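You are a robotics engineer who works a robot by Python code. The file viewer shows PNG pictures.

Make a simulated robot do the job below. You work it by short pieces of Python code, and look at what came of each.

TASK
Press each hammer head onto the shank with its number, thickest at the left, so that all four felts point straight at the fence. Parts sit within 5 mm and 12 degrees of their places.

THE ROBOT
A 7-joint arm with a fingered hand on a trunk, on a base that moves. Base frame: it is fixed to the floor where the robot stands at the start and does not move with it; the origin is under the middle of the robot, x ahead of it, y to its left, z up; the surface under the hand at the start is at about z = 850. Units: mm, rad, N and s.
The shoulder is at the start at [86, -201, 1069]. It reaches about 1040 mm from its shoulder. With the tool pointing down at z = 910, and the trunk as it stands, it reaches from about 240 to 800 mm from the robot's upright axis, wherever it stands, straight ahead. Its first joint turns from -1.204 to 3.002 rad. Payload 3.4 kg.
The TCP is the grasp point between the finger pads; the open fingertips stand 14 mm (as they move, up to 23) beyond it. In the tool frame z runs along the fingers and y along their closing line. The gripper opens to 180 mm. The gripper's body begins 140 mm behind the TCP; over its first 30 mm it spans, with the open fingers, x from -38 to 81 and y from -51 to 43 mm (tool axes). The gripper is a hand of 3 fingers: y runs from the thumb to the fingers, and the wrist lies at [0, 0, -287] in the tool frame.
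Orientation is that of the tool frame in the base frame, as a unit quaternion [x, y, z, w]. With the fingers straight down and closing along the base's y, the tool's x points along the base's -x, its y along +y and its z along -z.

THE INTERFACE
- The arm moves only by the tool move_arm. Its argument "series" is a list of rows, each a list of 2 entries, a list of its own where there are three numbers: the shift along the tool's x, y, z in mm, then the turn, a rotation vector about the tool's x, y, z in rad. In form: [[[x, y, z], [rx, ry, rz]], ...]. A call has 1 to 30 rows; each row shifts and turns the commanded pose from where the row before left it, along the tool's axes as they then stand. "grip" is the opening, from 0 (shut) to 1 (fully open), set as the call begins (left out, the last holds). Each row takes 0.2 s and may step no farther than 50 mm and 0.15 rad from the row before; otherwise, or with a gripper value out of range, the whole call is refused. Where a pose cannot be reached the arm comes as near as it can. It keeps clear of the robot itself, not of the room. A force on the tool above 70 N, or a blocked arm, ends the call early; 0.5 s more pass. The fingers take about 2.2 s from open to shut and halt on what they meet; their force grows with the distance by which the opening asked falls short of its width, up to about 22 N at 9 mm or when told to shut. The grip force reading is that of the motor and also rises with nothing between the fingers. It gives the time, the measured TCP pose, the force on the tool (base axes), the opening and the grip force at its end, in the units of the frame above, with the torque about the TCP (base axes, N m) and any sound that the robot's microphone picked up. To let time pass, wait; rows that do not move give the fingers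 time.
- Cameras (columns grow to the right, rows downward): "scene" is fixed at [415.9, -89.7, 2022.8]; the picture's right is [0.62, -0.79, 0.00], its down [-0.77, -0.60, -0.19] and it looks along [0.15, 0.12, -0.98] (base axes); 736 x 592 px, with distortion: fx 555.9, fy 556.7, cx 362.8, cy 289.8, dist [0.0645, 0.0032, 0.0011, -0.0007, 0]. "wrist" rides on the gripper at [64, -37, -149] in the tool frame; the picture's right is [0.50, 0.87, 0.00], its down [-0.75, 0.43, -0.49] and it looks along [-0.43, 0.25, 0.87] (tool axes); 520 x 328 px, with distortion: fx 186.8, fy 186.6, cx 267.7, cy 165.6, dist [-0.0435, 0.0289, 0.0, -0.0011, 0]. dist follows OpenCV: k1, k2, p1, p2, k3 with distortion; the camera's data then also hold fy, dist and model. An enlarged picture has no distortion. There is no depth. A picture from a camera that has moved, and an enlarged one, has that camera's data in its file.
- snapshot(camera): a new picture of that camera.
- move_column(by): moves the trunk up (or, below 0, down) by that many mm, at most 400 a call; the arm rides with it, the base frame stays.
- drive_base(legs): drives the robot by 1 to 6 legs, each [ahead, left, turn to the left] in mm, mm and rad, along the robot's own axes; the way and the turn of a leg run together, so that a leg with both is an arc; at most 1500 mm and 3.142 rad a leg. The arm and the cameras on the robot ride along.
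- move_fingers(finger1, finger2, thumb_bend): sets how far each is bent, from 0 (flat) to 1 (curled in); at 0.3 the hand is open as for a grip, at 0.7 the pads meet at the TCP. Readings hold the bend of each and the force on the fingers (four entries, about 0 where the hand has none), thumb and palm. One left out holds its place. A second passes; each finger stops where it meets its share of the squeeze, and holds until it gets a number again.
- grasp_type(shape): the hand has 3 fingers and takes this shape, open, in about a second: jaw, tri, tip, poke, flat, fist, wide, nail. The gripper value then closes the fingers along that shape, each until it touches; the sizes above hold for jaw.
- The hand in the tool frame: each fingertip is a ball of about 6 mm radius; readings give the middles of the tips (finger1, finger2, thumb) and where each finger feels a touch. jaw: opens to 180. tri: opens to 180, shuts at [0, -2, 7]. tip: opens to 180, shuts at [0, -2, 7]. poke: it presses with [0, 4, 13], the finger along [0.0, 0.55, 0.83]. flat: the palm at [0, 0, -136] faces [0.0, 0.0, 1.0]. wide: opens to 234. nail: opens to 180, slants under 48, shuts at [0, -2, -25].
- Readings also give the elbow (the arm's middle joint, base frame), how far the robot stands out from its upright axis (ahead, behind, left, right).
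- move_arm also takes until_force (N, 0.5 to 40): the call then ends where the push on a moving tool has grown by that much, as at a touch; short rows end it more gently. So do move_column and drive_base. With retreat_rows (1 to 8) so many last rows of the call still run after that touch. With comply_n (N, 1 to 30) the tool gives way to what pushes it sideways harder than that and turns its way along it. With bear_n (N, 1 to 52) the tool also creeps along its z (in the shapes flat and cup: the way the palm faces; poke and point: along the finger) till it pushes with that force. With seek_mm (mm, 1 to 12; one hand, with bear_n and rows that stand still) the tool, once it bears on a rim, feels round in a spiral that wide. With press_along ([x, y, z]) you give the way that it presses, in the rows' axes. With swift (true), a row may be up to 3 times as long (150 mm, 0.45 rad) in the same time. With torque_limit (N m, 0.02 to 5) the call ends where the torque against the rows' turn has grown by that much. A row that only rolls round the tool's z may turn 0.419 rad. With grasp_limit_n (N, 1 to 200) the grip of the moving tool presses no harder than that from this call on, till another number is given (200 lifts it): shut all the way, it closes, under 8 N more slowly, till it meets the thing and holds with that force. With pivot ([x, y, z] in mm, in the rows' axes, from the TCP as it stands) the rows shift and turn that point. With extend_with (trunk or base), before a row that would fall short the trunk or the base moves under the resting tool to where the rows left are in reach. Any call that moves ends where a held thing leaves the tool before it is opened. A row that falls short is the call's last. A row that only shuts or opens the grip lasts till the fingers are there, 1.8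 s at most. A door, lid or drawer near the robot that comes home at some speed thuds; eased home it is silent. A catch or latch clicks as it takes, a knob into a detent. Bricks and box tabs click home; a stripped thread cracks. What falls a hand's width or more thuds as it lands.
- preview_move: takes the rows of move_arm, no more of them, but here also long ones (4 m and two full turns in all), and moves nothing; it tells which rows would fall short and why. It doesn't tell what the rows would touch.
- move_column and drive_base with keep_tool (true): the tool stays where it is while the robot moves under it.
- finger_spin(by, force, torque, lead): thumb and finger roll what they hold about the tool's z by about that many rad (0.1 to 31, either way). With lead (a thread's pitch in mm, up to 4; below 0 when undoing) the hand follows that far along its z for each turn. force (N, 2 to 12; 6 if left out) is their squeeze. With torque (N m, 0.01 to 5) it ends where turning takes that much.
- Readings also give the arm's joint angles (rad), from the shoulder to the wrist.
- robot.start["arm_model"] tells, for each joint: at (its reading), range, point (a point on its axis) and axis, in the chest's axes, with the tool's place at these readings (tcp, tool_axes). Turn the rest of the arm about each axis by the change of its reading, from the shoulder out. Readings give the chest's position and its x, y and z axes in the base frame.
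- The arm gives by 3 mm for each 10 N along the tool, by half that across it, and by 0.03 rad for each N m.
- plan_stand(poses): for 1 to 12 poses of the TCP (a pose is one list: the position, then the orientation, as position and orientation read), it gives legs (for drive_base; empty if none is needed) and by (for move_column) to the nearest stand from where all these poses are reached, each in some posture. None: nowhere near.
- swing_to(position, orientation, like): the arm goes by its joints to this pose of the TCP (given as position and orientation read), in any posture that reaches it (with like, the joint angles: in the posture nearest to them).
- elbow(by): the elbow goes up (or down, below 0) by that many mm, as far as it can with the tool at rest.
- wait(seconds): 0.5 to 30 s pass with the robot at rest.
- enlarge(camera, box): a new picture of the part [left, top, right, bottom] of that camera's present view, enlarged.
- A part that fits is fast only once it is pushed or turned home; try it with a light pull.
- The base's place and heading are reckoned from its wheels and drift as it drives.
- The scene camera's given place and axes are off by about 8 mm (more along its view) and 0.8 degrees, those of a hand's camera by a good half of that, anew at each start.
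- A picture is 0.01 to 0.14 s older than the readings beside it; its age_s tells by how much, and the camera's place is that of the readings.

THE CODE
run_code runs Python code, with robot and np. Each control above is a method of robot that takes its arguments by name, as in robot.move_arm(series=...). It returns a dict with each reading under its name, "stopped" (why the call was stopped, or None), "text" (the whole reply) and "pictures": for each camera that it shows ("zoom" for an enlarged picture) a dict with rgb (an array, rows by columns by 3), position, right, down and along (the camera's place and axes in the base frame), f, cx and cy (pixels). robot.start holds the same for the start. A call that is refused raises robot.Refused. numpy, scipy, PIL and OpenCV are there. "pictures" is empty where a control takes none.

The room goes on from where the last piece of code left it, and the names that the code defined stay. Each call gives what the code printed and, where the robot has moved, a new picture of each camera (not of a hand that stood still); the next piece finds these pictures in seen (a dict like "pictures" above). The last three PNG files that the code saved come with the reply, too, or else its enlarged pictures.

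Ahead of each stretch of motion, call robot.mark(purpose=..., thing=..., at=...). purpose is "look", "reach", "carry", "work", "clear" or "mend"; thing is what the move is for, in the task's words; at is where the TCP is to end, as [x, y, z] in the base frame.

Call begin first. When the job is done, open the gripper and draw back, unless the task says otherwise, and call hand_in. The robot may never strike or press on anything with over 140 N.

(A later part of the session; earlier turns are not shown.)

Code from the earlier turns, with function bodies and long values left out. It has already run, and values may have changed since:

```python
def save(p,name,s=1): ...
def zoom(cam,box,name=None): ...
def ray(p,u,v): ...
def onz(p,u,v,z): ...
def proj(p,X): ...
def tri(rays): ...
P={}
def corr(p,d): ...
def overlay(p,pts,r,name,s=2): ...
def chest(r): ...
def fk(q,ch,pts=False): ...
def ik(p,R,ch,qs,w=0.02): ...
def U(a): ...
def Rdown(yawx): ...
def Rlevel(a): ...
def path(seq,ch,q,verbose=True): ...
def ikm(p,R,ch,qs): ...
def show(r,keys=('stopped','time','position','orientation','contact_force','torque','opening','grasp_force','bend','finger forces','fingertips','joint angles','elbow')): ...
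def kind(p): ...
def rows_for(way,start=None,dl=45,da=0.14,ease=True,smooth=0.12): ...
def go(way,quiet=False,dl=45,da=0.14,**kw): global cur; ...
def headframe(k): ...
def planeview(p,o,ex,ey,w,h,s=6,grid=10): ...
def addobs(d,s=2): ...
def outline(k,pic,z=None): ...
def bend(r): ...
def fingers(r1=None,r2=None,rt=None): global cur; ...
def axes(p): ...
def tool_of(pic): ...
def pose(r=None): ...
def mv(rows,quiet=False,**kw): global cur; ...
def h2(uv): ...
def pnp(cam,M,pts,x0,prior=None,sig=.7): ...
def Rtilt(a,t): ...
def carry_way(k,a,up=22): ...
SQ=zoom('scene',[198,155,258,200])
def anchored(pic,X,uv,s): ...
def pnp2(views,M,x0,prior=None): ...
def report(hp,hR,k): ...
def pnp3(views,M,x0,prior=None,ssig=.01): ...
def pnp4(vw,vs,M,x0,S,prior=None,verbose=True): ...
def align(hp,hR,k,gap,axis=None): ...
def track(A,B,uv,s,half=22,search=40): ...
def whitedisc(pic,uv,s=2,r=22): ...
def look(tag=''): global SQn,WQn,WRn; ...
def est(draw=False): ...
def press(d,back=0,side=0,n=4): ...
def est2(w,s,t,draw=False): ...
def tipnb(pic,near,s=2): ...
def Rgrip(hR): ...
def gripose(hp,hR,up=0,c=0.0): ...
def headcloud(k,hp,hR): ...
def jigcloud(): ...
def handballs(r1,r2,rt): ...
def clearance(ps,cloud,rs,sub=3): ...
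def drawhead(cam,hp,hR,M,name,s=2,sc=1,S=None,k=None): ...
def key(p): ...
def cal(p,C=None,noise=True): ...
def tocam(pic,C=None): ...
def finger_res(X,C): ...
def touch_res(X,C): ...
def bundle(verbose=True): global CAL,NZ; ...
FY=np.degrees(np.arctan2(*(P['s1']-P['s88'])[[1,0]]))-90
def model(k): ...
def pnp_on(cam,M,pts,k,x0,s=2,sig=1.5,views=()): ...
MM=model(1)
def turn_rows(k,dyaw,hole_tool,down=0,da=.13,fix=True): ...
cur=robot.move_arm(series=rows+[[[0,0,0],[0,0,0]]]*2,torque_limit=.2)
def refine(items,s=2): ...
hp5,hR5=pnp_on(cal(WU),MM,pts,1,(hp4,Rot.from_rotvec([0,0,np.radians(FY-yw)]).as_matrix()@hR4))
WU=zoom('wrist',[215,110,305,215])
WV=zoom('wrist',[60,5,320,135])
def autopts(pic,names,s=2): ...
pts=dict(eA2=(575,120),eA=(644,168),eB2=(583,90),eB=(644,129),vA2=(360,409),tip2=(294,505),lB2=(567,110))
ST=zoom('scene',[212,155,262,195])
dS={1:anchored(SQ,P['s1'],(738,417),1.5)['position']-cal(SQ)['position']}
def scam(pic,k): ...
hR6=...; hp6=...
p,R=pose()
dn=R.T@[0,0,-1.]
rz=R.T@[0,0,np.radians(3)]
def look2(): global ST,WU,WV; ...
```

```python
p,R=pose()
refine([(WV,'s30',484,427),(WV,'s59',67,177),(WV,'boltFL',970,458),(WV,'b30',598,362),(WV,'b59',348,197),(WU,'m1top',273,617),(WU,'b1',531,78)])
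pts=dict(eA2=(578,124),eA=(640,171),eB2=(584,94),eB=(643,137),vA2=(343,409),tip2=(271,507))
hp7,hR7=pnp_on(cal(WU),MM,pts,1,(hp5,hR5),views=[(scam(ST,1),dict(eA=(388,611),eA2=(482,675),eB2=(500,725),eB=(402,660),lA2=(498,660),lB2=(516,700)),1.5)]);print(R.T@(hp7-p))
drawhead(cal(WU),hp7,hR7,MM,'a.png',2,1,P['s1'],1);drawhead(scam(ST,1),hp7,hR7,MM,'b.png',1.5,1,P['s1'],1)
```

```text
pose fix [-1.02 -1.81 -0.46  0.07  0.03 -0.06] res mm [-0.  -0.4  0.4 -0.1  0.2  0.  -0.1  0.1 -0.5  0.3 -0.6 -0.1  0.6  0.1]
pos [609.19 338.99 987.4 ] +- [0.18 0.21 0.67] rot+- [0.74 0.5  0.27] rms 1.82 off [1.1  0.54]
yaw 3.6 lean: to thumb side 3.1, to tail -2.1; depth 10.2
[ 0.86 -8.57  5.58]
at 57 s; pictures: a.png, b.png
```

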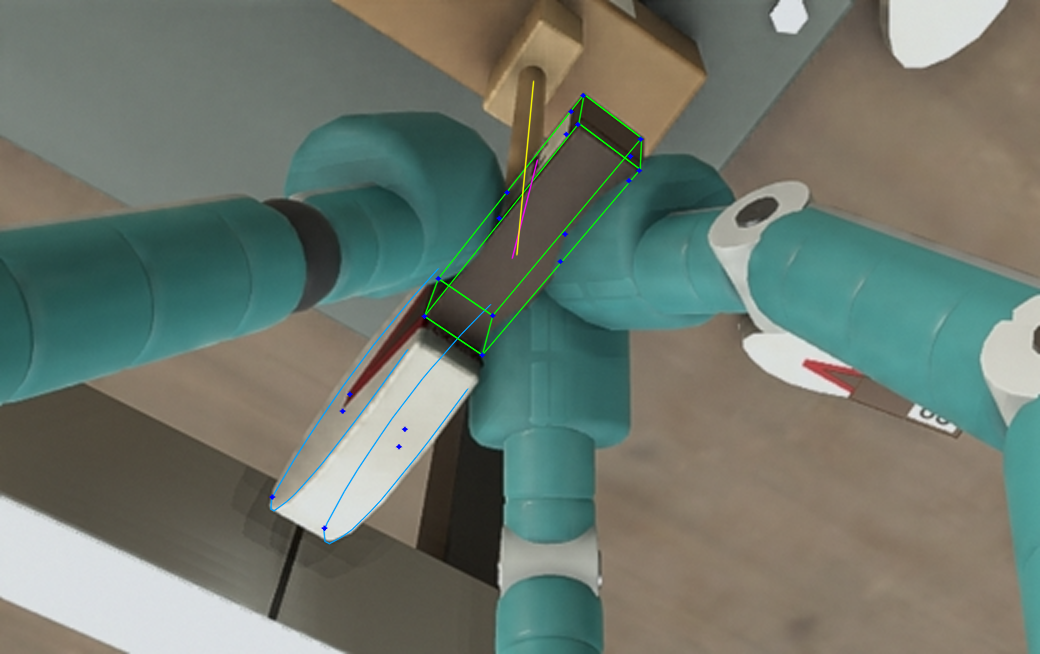

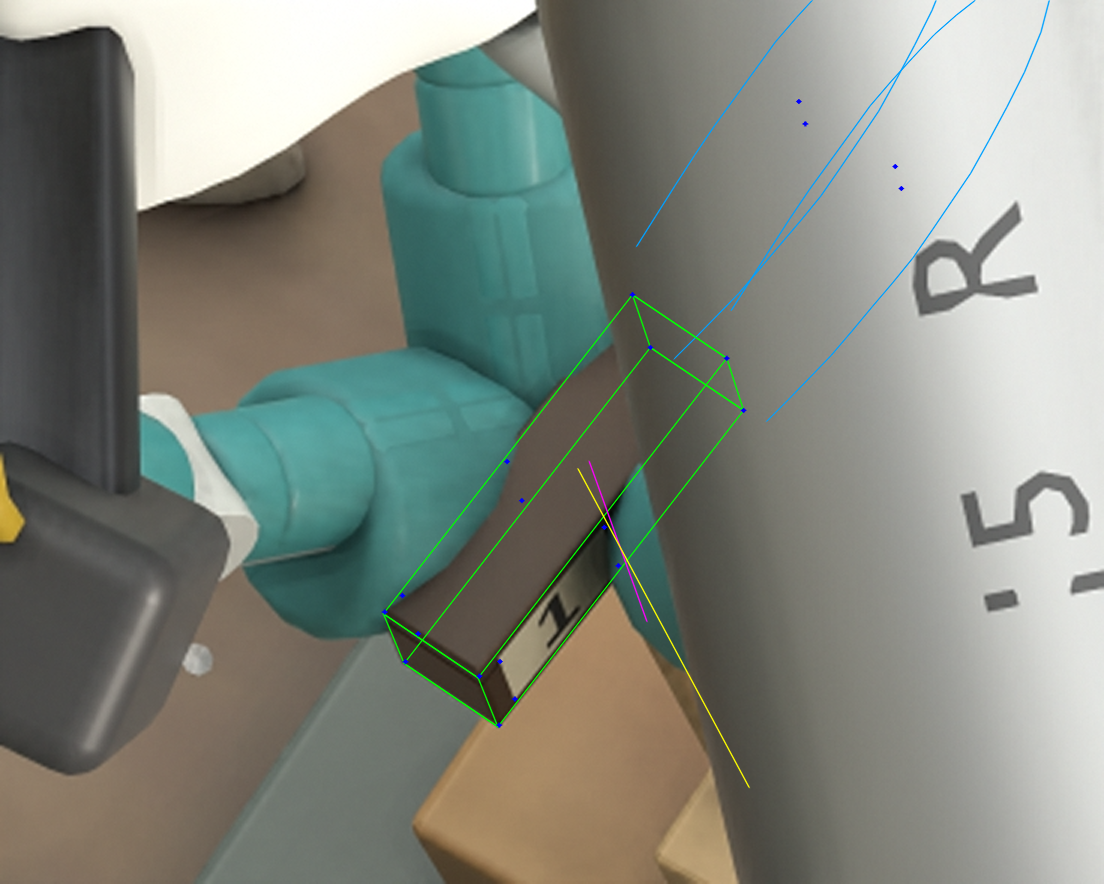

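```python
p,R=pose();dn=R.T@[0,0,-1.]
mv([-dn*3,-dn*3,-dn*2.5]+[(0,0,0)]*2);print(cur.get('mean force'),cur['text'].splitlines()[-1])
look2()
```

```text
stopped None; time 57.9; position [607.9, 347.1, 994.0]; orientation [-0.095, 0.995, 0.005, -0.001]; contact_force [0.8, 1.9, 0.1]; torque [0.02, -0.03, 0.02]; opening 12.7; grasp_force 22.1; bend [0.72, 0.71, 0.65]; finger forces [21.2, 23.8, 0.1, 0.0, 28.1, 0.0]; fingertips [[0.1, 1.4, 6.3], [-4.8, 1.4, 5.4], [-0.8, -15.6, 5.6]]; joint angles [1.557, 0.337, -1.271, 1.246, -1.719, 1.806, 2.264]; elbow [411.1, 59.2, 1202.8]; 
pic pose [606.74 346.42 995.37]
[0.9, 1.36, 0.31] chest axes: [[0.9985, 0.0007, -0.0555], [-0.0006, 1.0, 0.0023], [0.0555, -0.0023, 0.9985]]
at 58 s; pictures: scene, wrist, a.png, c.png, b.png
```

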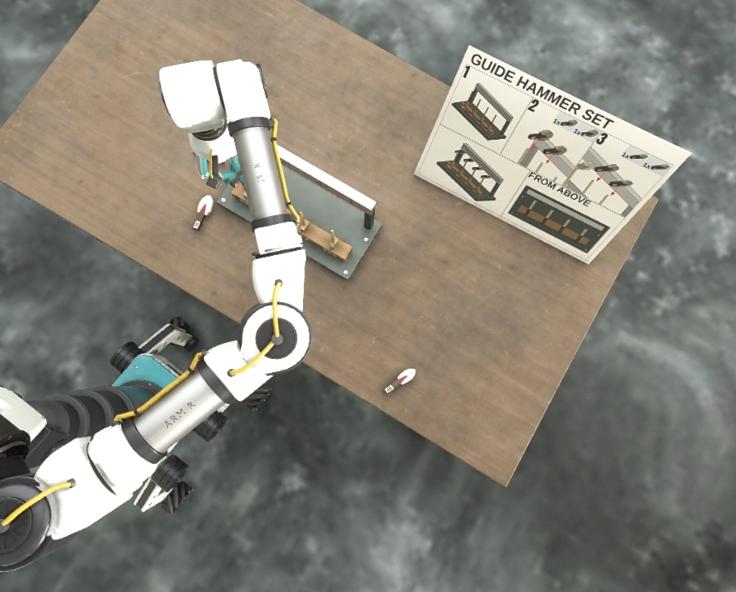

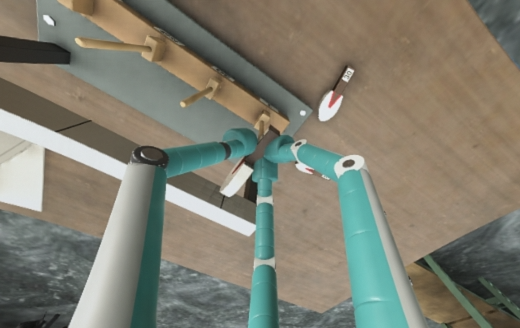

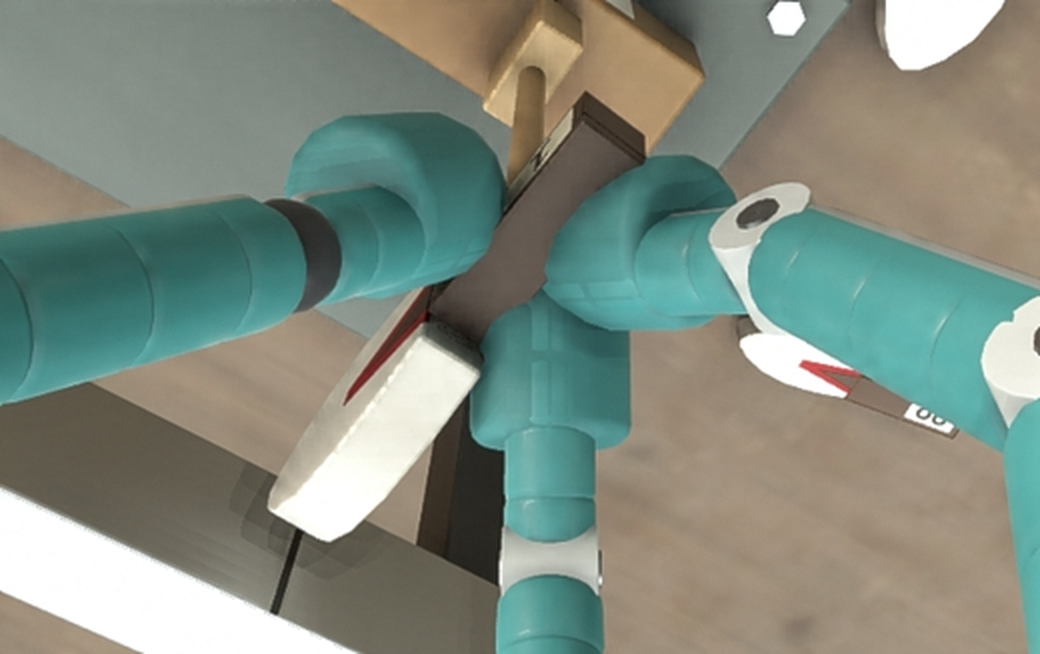

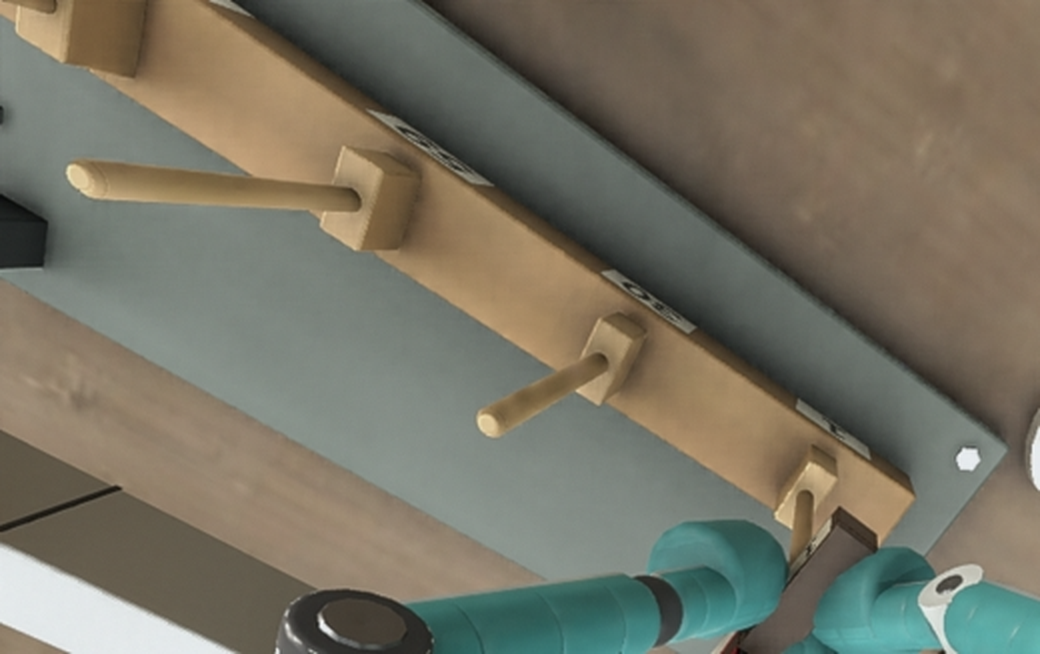

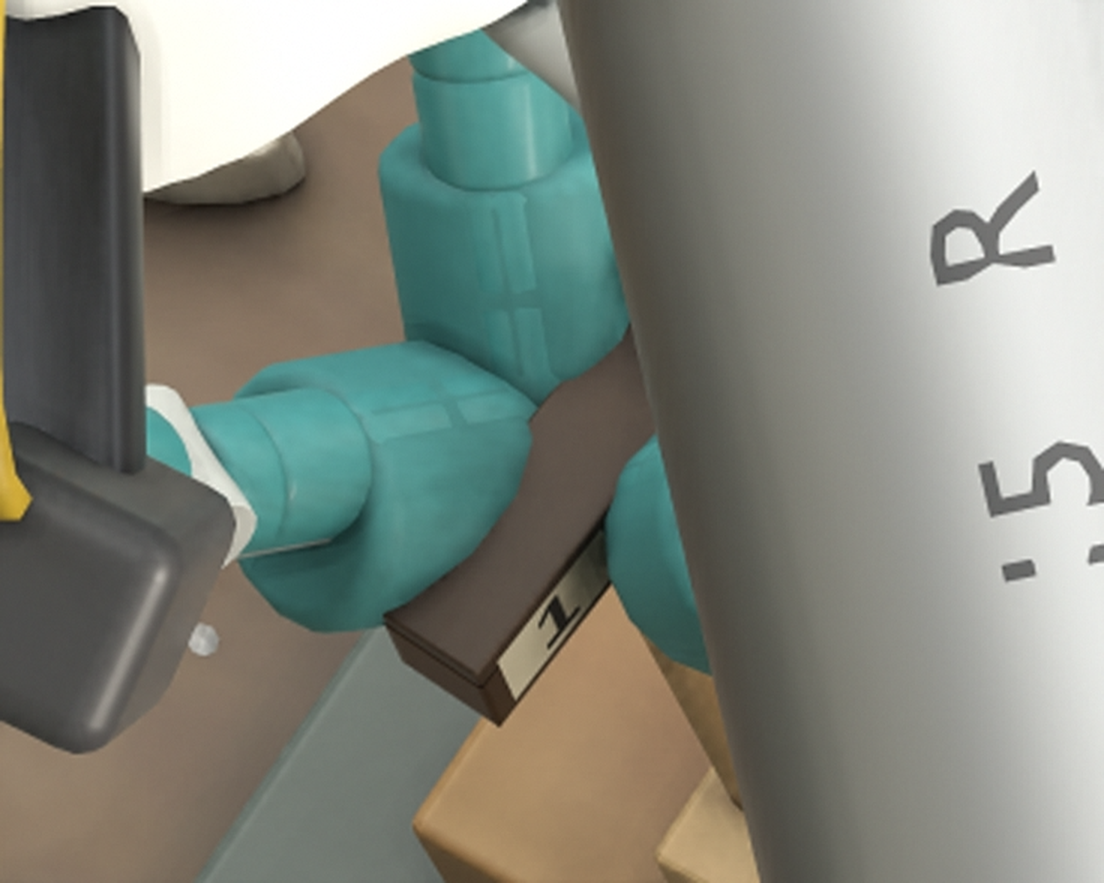

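```python
mv([-dn*1.5,-dn*1.5]+[(0,0,0)]*2);print(cur.get('mean force'),cur['text'].splitlines()[-1])
ST0=ST;ST=zoom('scene',[212,155,262,195]);print(track(ST0,ST,(500,722),1.5))
```

```text
stopped None; time 59.0; position [608.8, 347.4, 995.4]; orientation [-0.095, 0.995, 0.006, -0.001]; contact_force [-0.7, 1.5, -0.5]; torque [0.09, 0.0, -0.03]; opening 12.6; grasp_force 21.9; bend [0.72, 0.71, 0.65]; finger forces [21.4, 23.5, 0.0, 0.0, 28.1, 0.0]; fingertips [[0.1, 1.4, 6.3], [-4.8, 1.4, 5.4], [-0.8, -15.6, 5.6]]; joint angles [1.557, 0.337, -1.269, 1.246, -1.717, 1.806, 2.264]; elbow [407.7, 59.8, 1204.4]; 
pic pose [607.12 346.45 995.94]
[-1.4, 1.07, -0.29] chest axes: [[0.9984, 0.0006, -0.056], [-0.0005, 1.0, 0.0023], [0.056, -0.0023, 0.9984]]
((503, 723), 0.99)
at 59 s; pictures: scene, wrist, 258_zoom.png
```

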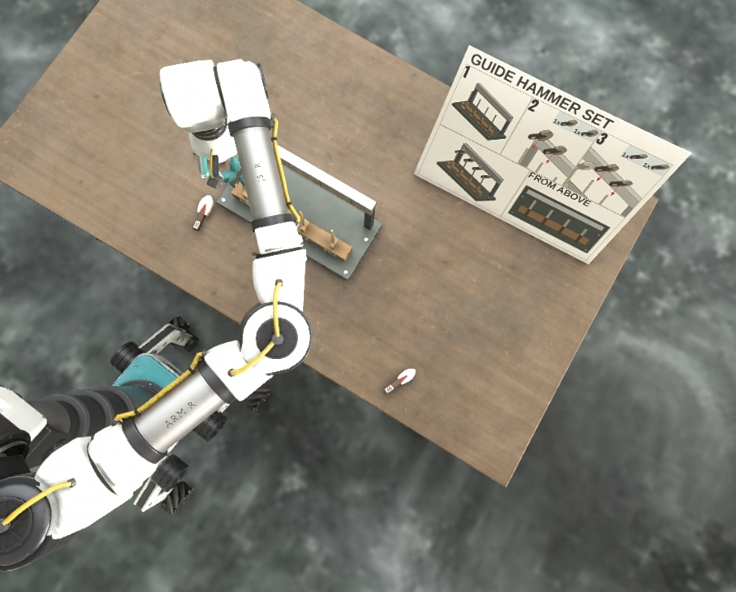

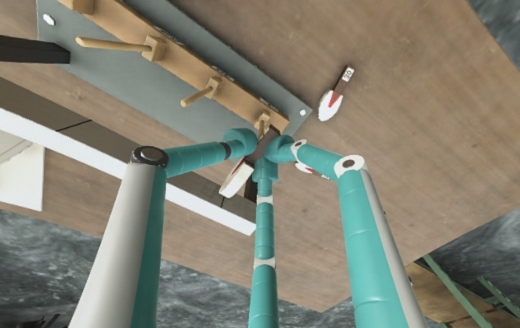

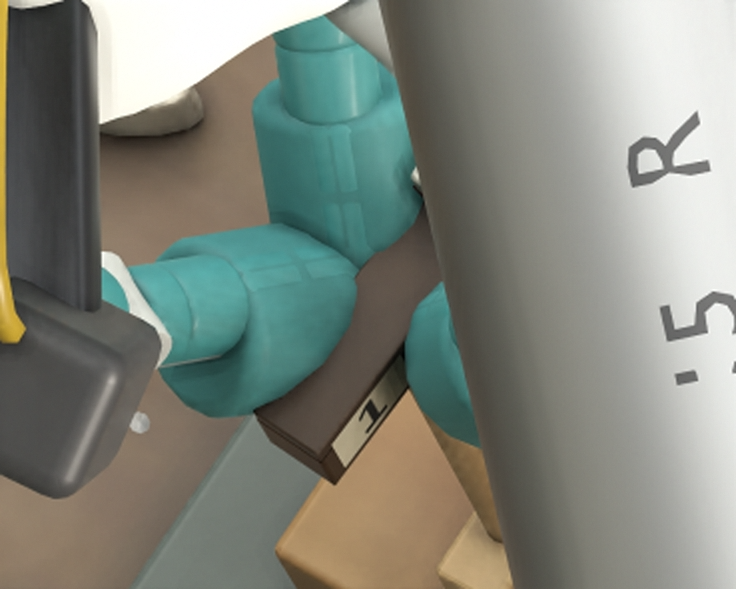

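```python
mv([-dn*2,-dn*2]+[(0,0,0)]*2);print(cur.get('mean force'),cur['text'].splitlines()[-1])
ST=zoom('scene',[212,155,262,195]);print(track(ST0,ST,(500,722),1.5))
```

```text
stopped None; time 60.9; position [607.8, 346.7, 1002.7]; orientation [-0.096, 0.995, 0.005, -0.001]; contact_force [-0.4, -0.9, 2.0]; torque [-0.05, 0.05, 0.03]; opening 12.6; grasp_force 21.8; bend [0.72, 0.71, 0.65]; finger forces [19.5, 22.7, 0.0, 0.1, 29.0, 0.0]; fingertips [[0.1, 1.4, 6.3], [-3.6, 1.2, 4.7], [-0.8, -15.6, 5.6]]; joint angles [1.567, 0.332, -1.267, 1.236, -1.714, 1.815, 2.258]; elbow [410.8, 59.1, 1208.5]; 
pic pose [ 608.92  347.26 1001.2 ]
[-0.95, -0.53, -0.29] heard: pop
((483, 689), 0.9)
at 61 s; pictures: scene, wrist, 262_zoom.png
```

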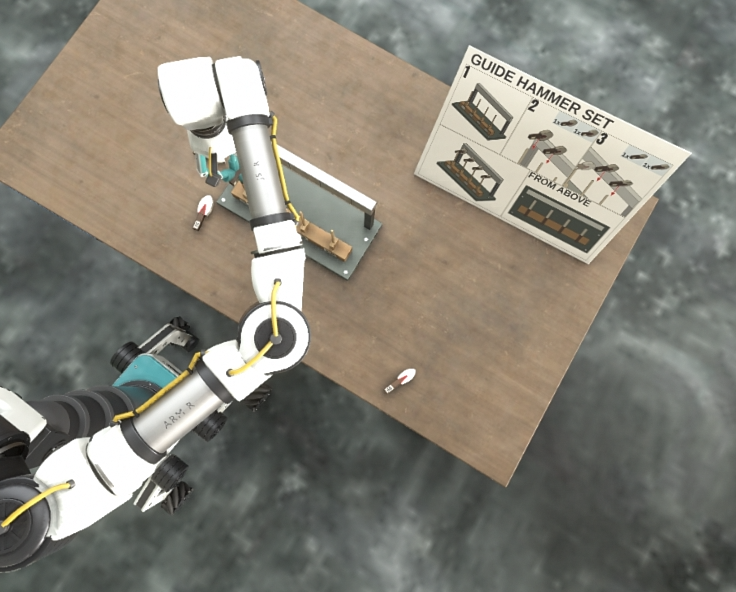

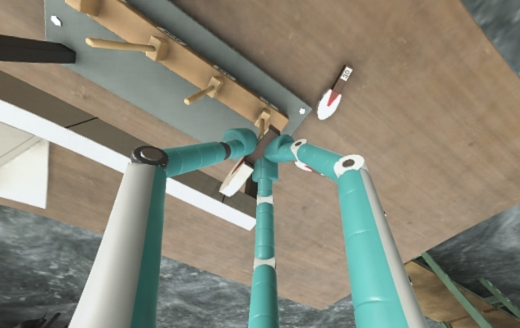

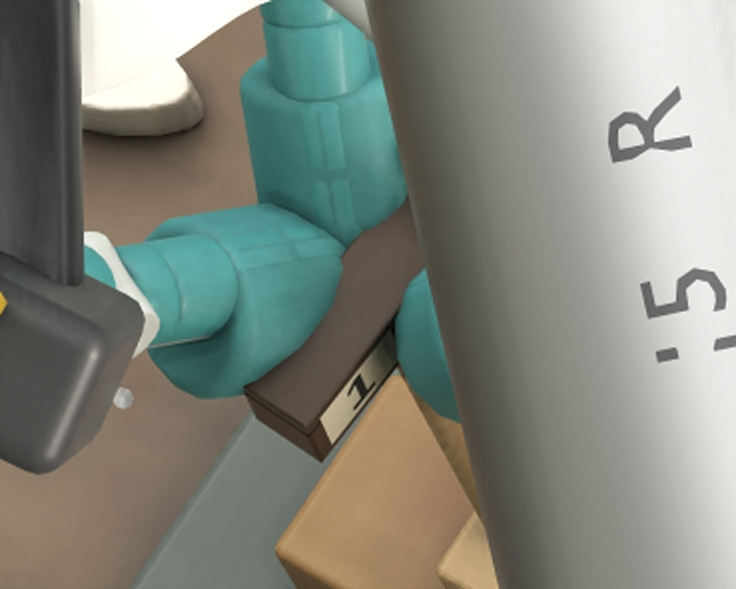

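```python
look2();print(autopts(WV,['s30','s59','boltFL','boltBR','b30','b59','m59top']))
```

```text
[('s30', [499.0, 403.0]), ('s59', [107.0, 162.0]), ('boltFL', [965.0, 448.0]), ('boltBR', [1.0, 100.0]), ('b30', [603.0, 350.0]), ('b59', [361.0, 189.0]), ('m59top', [16.0, 513.0])]
at 61 s; pictures: a.png, c.png, b.png
```

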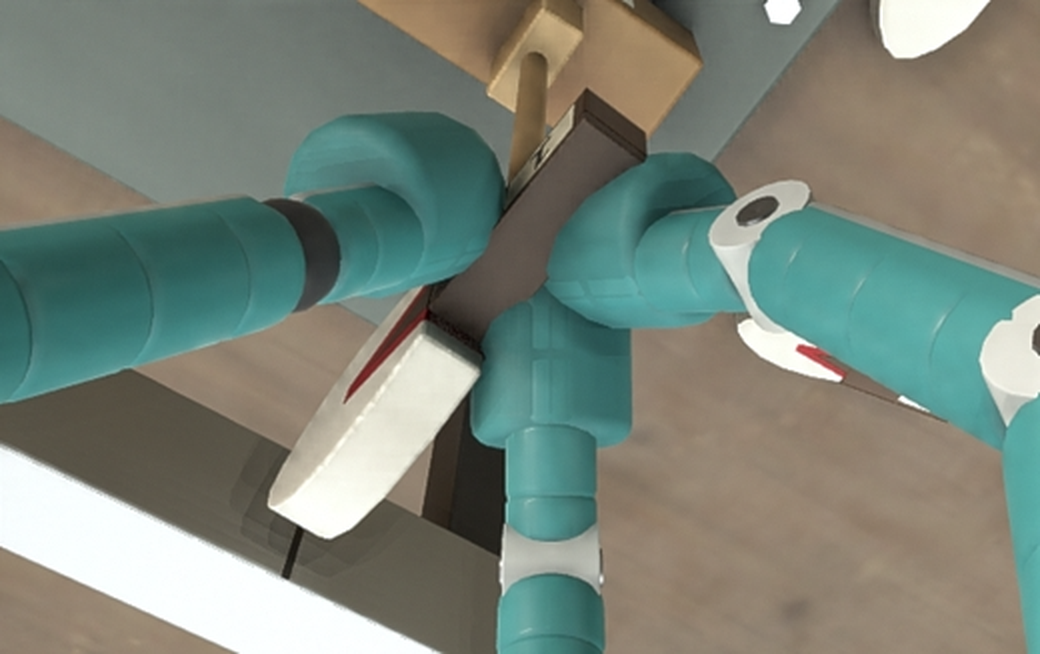

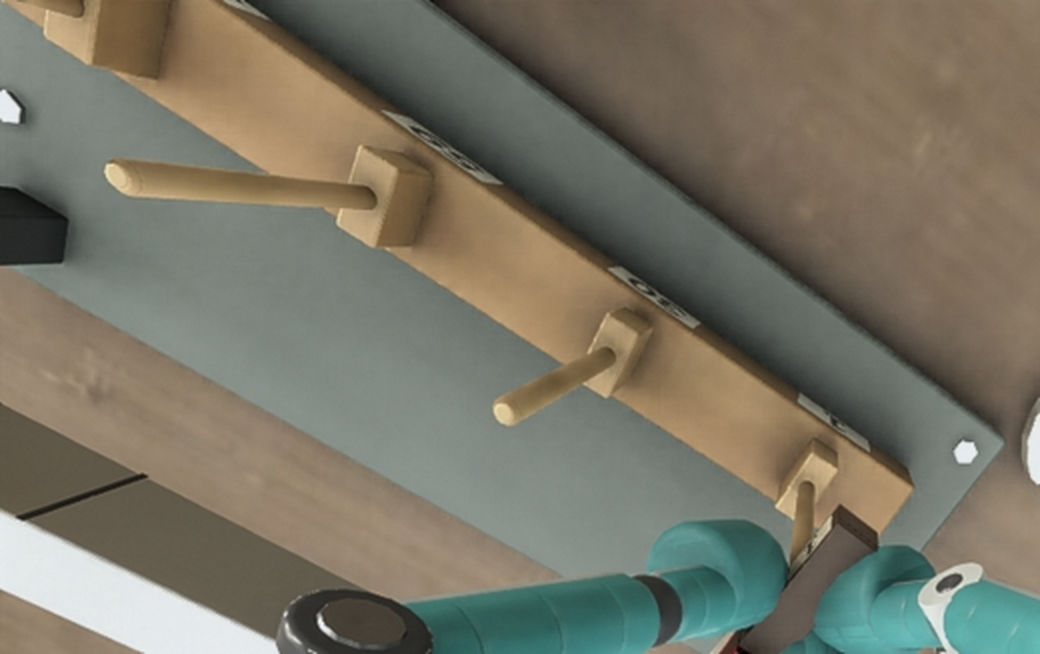

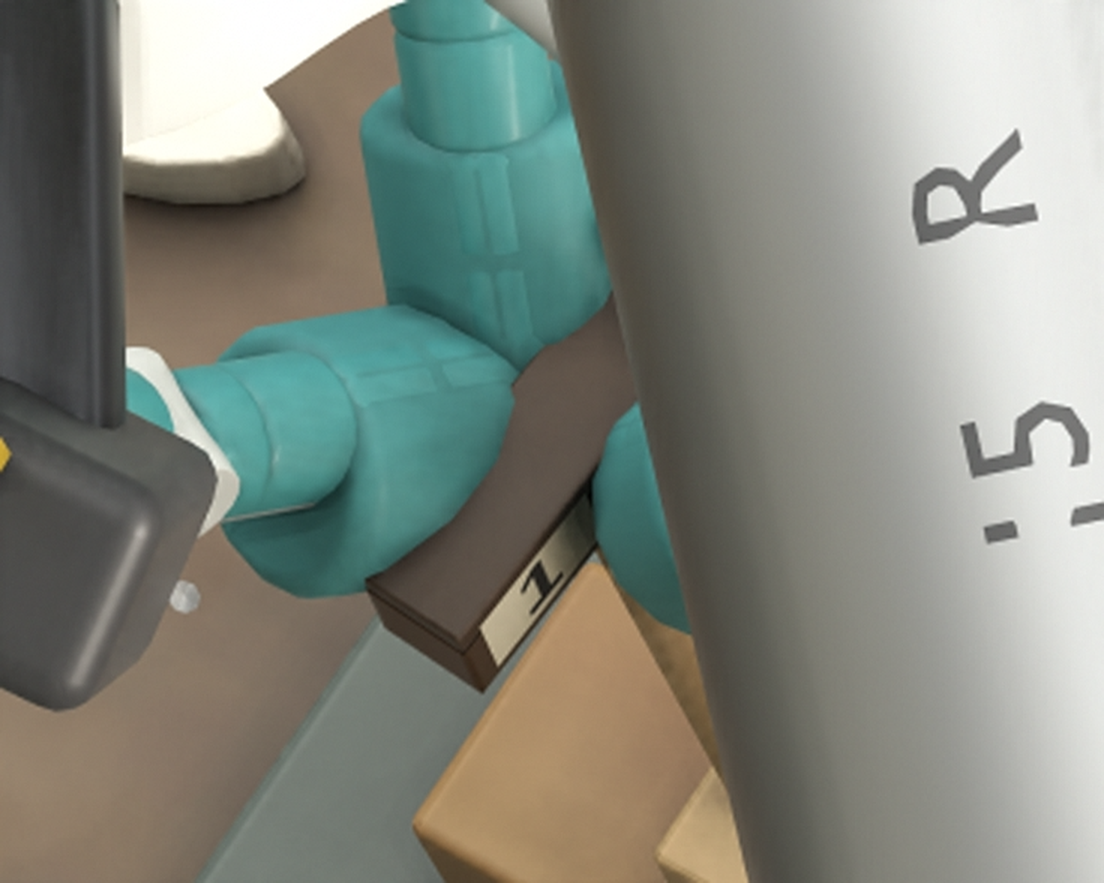

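```python
p,R=pose()
refine([(WV,'s30',503,413),(WV,'s59',116,175),(WV,'boltFL',965,452),(WV,'b30',606,356),(WV,'b59',366,197),(WU,'m1top',285,577),(WU,'b1',534,63),(WV,'m59top',20,518)])
pts=dict(eA2=(580,116),eA=(644,162),eB2=(586,88),eB=(645,132),vA2=(344,405),tip2=(268,506))
hp8,hR8=pnp_on(cal(WU),MM,pts,1,(hp5,hR5),views=[(scam(ST,1),dict(eA=(366,581),eA2=(464,644),eB2=(483,693),eB=(382,622),lA2=(479,627),lB2=(498,665)),1.5)]);print(R.T@(hp8-p))
```

```text
pose fix [-0.63 -1.41  0.33  0.01  0.09 -0.01] res mm [ 0.1 -0.4 -0.2 -0.4  0.2  0.1 -0.1  0.1 -0.4 -0.1 -0.5 -0.1  0.2  0.2  0.6  0.5]
pos [609.1  338.74 996.39] +- [0.2  0.24 0.81] rot+- [0.9  0.66 0.4 ] rms 1.79 off [1.1  0.35]
yaw 3.9 lean: to thumb side 3.9, to tail -0.7; depth 1.2
[ 1.44 -8.45  4.73]
at 61 s; pictures: none, as the robot has not moved
```

```python
robot.mark(purpose='mend',thing='hammer head 1',at=[608,347,993])
rz=R.T@[0,0,np.radians(3)];dn=R.T@[0,0,-1.]
mv([np.r_[dn*1.0,rz/2]]*2,pivot=[1.4,-8.4,6],quiet=True);show(cur)
mv([(0,0,0)]*5,bear_n=18,seek_mm=1.5);print(cur['text'])
look2()
```

```text
stopped None; time 61.9; position [608.8, 347.8, 1001.6]; orientation [-0.122, 0.993, 0.004, 0.002]; contact_force [-0.4, 0.5, 3.9]; torque [-0.06, 0.0, -0.01]; opening 12.6; grasp_force 21.8; bend [0.72, 0.71, 0.65]; finger forces [19.8, 22.5, 0.1, 0.1, 28.8, 0.0]; fingertips [[0.1, 1.4, 6.3], [-3.6, 1.2, 4.7], [-0.8, -15.6, 5.6]]; joint angles [1.566, 0.333, -1.271, 1.241, -1.716, 1.812, 2.21]; elbow [412.6, 58.0, 1207.3]; 
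stopped stopped in row 5: it sank and bears again, or is held from two sides; the commanded pose is now the measured one; time 66.4; position [608.2, 348.2, 992.8]; orientation [-0.118, 0.993, -0.029, 0.004]; contact_force [-2.5, 1.6, 5.1]; torque [-0.03, 0.03, -0.02]; opening 12.8; grasp_force 22.0; bend [0.72, 0.71, 0.65]; finger forces [21.6, 24.1, 0.1, 0.1, 29.2, 0.1]; fingertips [[0.8, 0.7, 6.6], [-3.6, 1.2, 4.7], [-0.8, -15.6, 5.6]]; joint angles [1.578, 0.3, -1.307, 1.227, -1.749, 1.829, 2.227]; elbow [415.7, 70.5, 1210.8]; 
pic pose [606.65 347.07 992.81]
time: 66.4
position: [608.2, 348.2, 992.8]
orientation: [-0.118, 0.993, -0.029, 0.004]
contact_force: [-2.5, 1.6, 5.1]
mean force: [-1.2, 1.16, 8.13]
torque: [-0.03, 0.03, -0.02]
opening: 12.8
grasp_force: 22.0
shape: jaw
bend: [0.72, 0.71, 0.65]
finger forces: [21.6, 24.1, 0.1, 0.1, 29.2, 0.1]
fingertips: [[0.8, 0.7, 6.6], [-3.6, 1.2, 4.7], [-0.8, -15.6, 5.6]]
touch: [[0.4, -1.2, 5.8], [-3.4, -1.3, 5.5], [0.0, -13.2, 5.0]]
joint angles: [1.578, 0.3, -1.307, 1.227, -1.749, 1.829, 2.227]
elbow: [415.7, 70.5, 1210.8]
joints allow a turn about the tool's z of: [0.698, -5.236]
the tool went since the first touch: [0.2, 0.5, -7.6]
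trunk travel left (down, up): [-327.0, 216.0]
robot x, y, heading: [-0.4, 356.8, 0.001]
stands out: [709.0, 260.0, 259.0, 370.0]
chest position: [20.9, 353.4, 1219.8]
chest axes: [[0.9985, 0.0006, -0.0541], [-0.0005, 1.0, 0.0023], [0.0541, -0.0023, 0.9985]]
heard: snap
stopped in row 5: it sank and bears again, or is held from two sides; the commanded pose is now the measured one
at 66 s; pictures: scene, wrist, a.png, c.png, b.png
```

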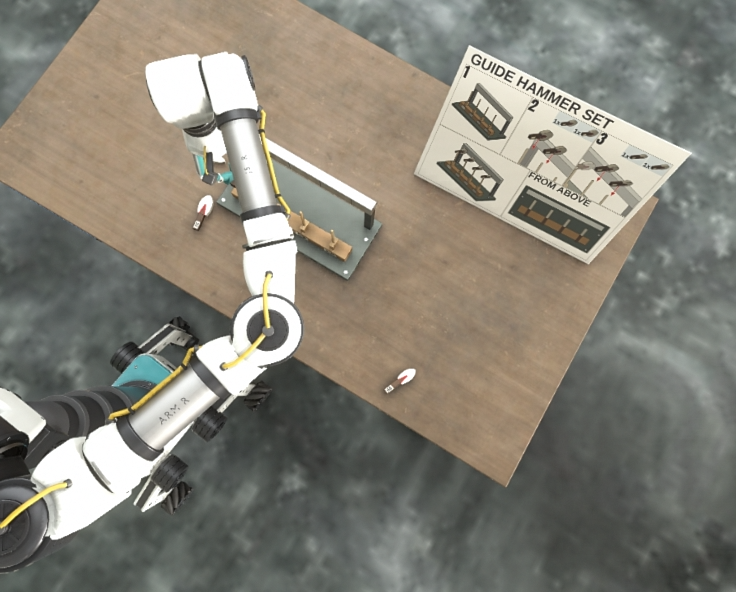

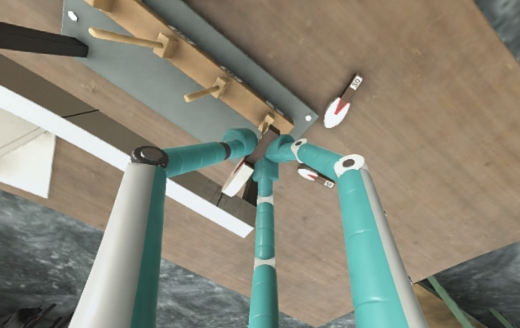

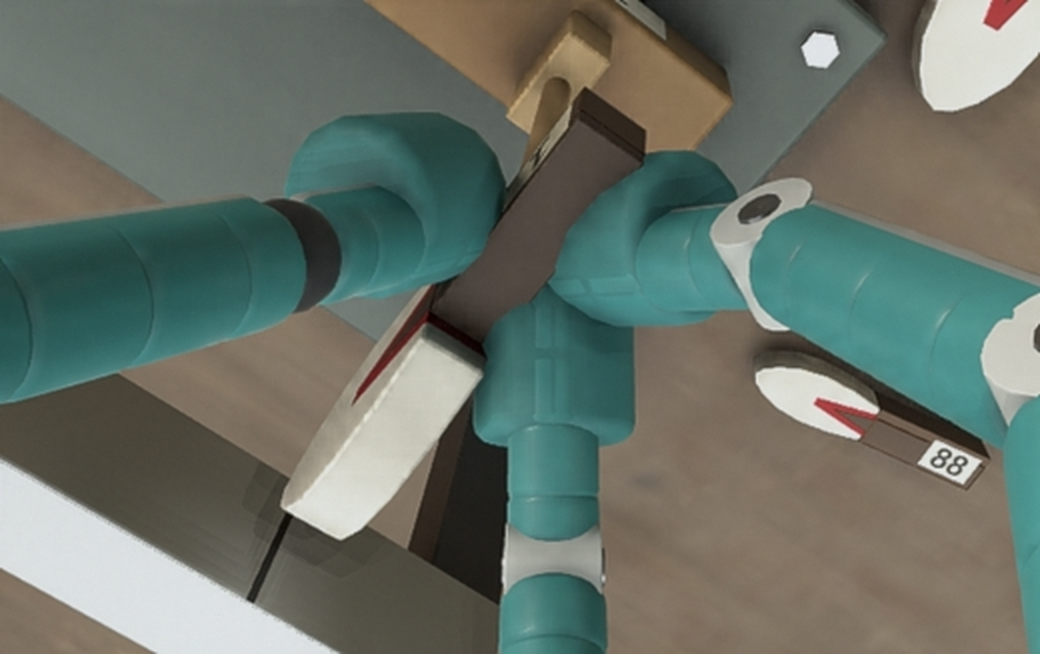

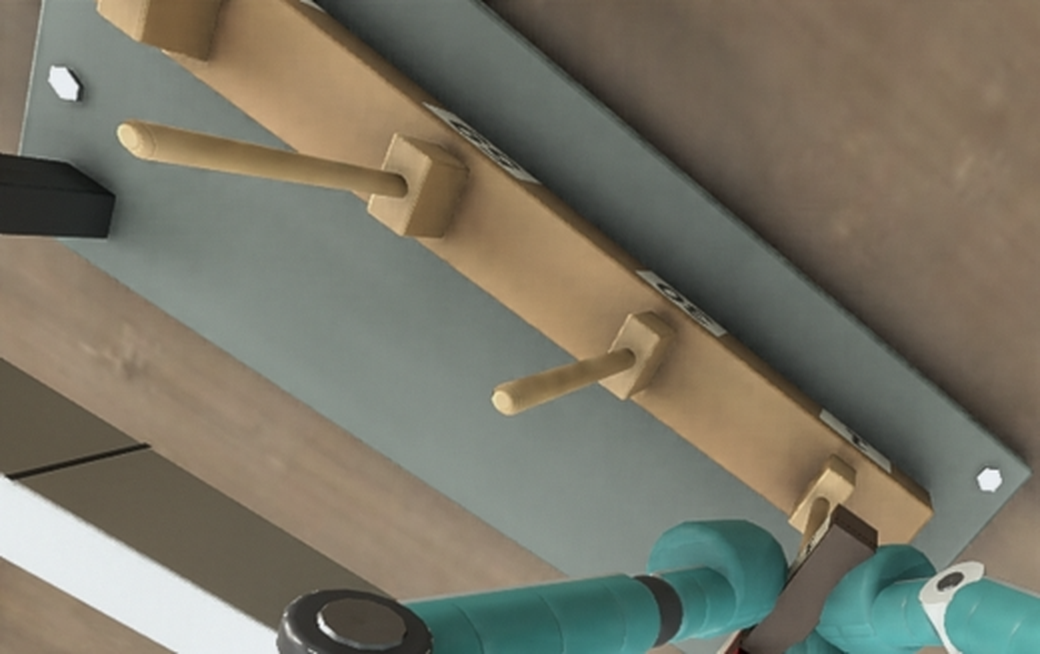

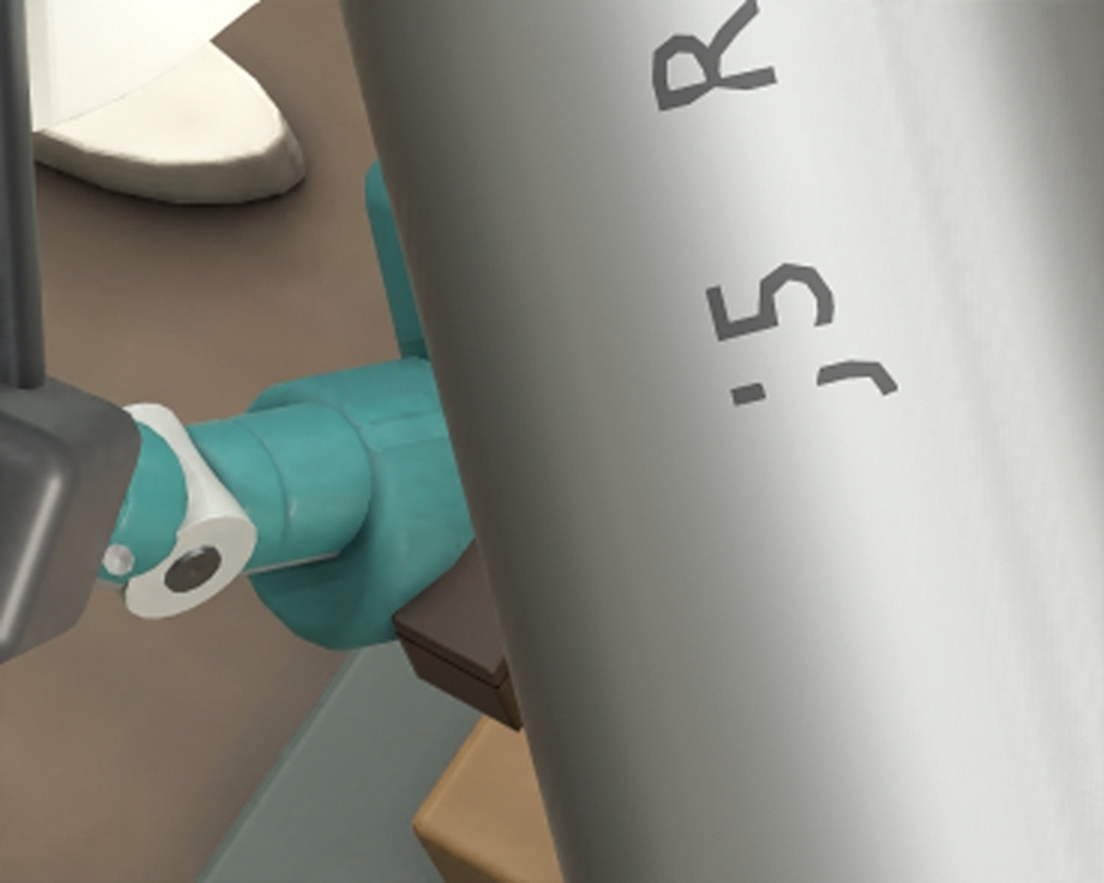

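```python
p,R=pose()
refine([(WV,'s30',502,401),(WV,'s59',128,138),(WV,'boltFL',989,479),(WV,'b30',626,358),(WV,'b59',398,186),(WU,'m1top',251,601),(WU,'b1',555,88),(WV,'m59top',10,477),(WV,'boltBR',63,83)])
pts=dict(eA2=(578,112),eA=(643,160),eB2=(584,88),eB=(645,130),vA2=(352,405),tip2=(281,505))
hp9,hR9=pnp_on(cal(WU),MM,pts,1,(hp5,hR5),views=[(scam(ST,1),dict(eA=(394,616),eA2=(494,676),eB2=(519,730),eB=(412,668)),1.5)]);print(R.T@(hp9-p))
for k in (30,59,88): print(k,headframe(k))
print(P['boltFL'])
```

```text
pose fix [ 1.14 -1.18 -0.4   0.1   0.07  0.  ] res mm [ 0.1 -0.1 -0.1 -0.5  0.1  0.3 -0.2 -0.1 -0.6 -0.4 -0.6 -0.3  0.4  0.3  0.6  0.7  0.2  0.1]
pos [608.77 338.86 988.95] +- [0.23 0.29 0.86] rot+- [1.16 0.75 0.33] rms 2.56 off [0.69 0.4 ]
yaw 8.2 lean: to thumb side 3.1, to tail -1.7; depth 8.6
[-0.11 -8.24  4.37]
30 (array([494.55, 393.65, 860.35]), array([0.95, 0.3 , 0.  ]), array([ 0.3 , -0.95,  0.  ]), np.float64(17.65946301528476))
59 (array([ 468.24, -138.21,  860.35]), array([ 0.96, -0.29,  0.  ]), array([-0.29, -0.96,  0.  ]), np.float64(-16.585643538934697))
88 (array([621.08, 497.93, 860.34]), array([ 0.32, -0.95,  0.  ]), array([-0.95, -0.32,  0.  ]), np.float64(-71.51093405152673))
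[569.9  382.53 865.54]
at 66 s; pictures: none, as the robot has not moved
```

```python
HOLE=12.2
def pickpose(k,z,hx=.5,hy=-3):
    l,f,c,yaw=headframe(k);R=Rdown(yaw+180);g=l+HOLE*f-R@[hx,hy,0];g[2]=z;return g,R
def upright(yaw): f=U(yaw);return np.array([f,[0,0,1.],np.cross([0,0,1.],f)]).T
def seated(ks): return np.vstack([headcloud(k,P[f's{k}']-[0,0,3],upright(FY)) for k in ks])
p,R=pose();g,Rg=pickpose(30,877)
way=[(p+[0,0,22],R),(p+[-12,5,48],Rdown(195)),([535,388,1020],Rg),(g+[0,0,70],Rg),(g,Rg)]
rows,ps=rows_for(way,dl=36,da=.12)
print(len(rows),clearance(ps,seated([1]),(45,45,45)),clearance(ps,jigcloud(),(45,45,45)));print(robot.preview_move(series=rows)['text'])
```

```text
9 [22, 28, 27, 25, 30, 42, 49, 49, 51] [12, 25, 40, 42, 53, 64, 71, 71, 71]
every row is in reach
fingertips at the last pose, as now bent (base frame): [[507.0, 403.0, 870.0], [512.0, 404.0, 871.0], [514.0, 387.0, 870.0]]
at 66 s; pictures: scene, wrist
```

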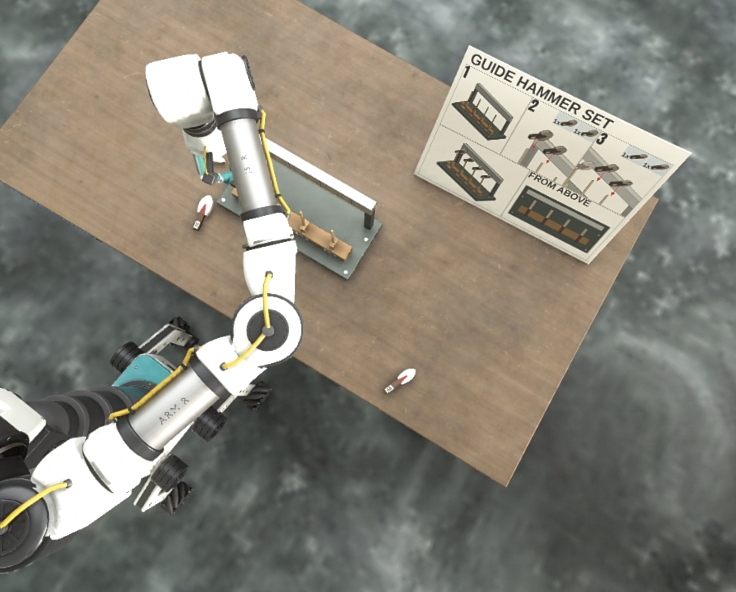

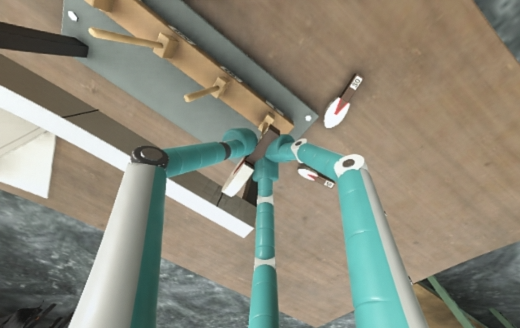

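```python
Z0=[[[0,0,0],[0,0,0]]]
robot.mark(purpose='clear',thing='hammer head 1',at=(p+[0,0,40]).tolist())
cur=robot.move_arm(series=Z0*2,grip=0.43);show(cur,('stopped','opening','grasp_force','contact_force'));print(cur['text'].splitlines()[-1])
robot.mark(purpose='reach',thing='hammer head 30',at=[g[0],g[1],864.5])
go(way,dl=36,da=.12);print(cur['text'].splitlines()[-1])
fingers(26,44,20)
WN=zoom('wrist',[222,118,290,202]);save(WN,'a.png',2)
ST=zoom('scene',[212,135,292,205]);save(ST,'b.png',1.5)
```

```text
stopped None; opening 77.4; grasp_force 0.1; contact_force [0.7, -0.6, -0.2]; 
chest axes: [[0.9985, 0.0007, -0.0551], [-0.0005, 1.0, 0.0026], [0.0551, -0.0026, 0.9985]]
stopped None; time 71.5; position [507.0, 399.8, 875.9]; orientation [-0.155, 0.988, 0.002, 0.0]; contact_force [0.9, -0.3, 0.1]; torque [0.0, -0.02, -0.01]; opening 77.2; grasp_force 0.1; bend [0.53, 0.53, 0.53]; finger forces [0.0, 0.1, 0.0, 0.0, 0.0, 0.0]; fingertips [[39.3, 22.7, 7.8], [-38.5, 23.2, 6.5], [-0.4, -44.9, 7.6]]; joint angles [1.466, 0.339, -1.494, 1.545, -1.721, 1.59, 2.459]; elbow [406.7, 55.3, 1162.5]; 
rows 9 err [-0.46 -1.51 -3.62] [0.21 0.13 0.14]
chest axes: [[0.9984, 0.0007, -0.0558], [-0.0006, 1.0, 0.0025], [0.0558, -0.0024, 0.9984]]
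r [26.78 44.95 22.  ] z [8.2 6.5 8. ]
stopped None; position [507.1, 399.8, 875.9]; contact_force [0.5, -0.4, 0.1]; grasp_force 0.0; bend [0.61, 0.53, 0.63]; finger forces [0.0, 0.0, 0.0, 0.0, 0.1, 0.1]; fingertips [[23.3, 13.2, 8.2], [-38.5, 23.2, 6.5], [-0.1, -22.0, 8.0]];
at 72 s; pictures: scene, wrist, a.png, b.png
```

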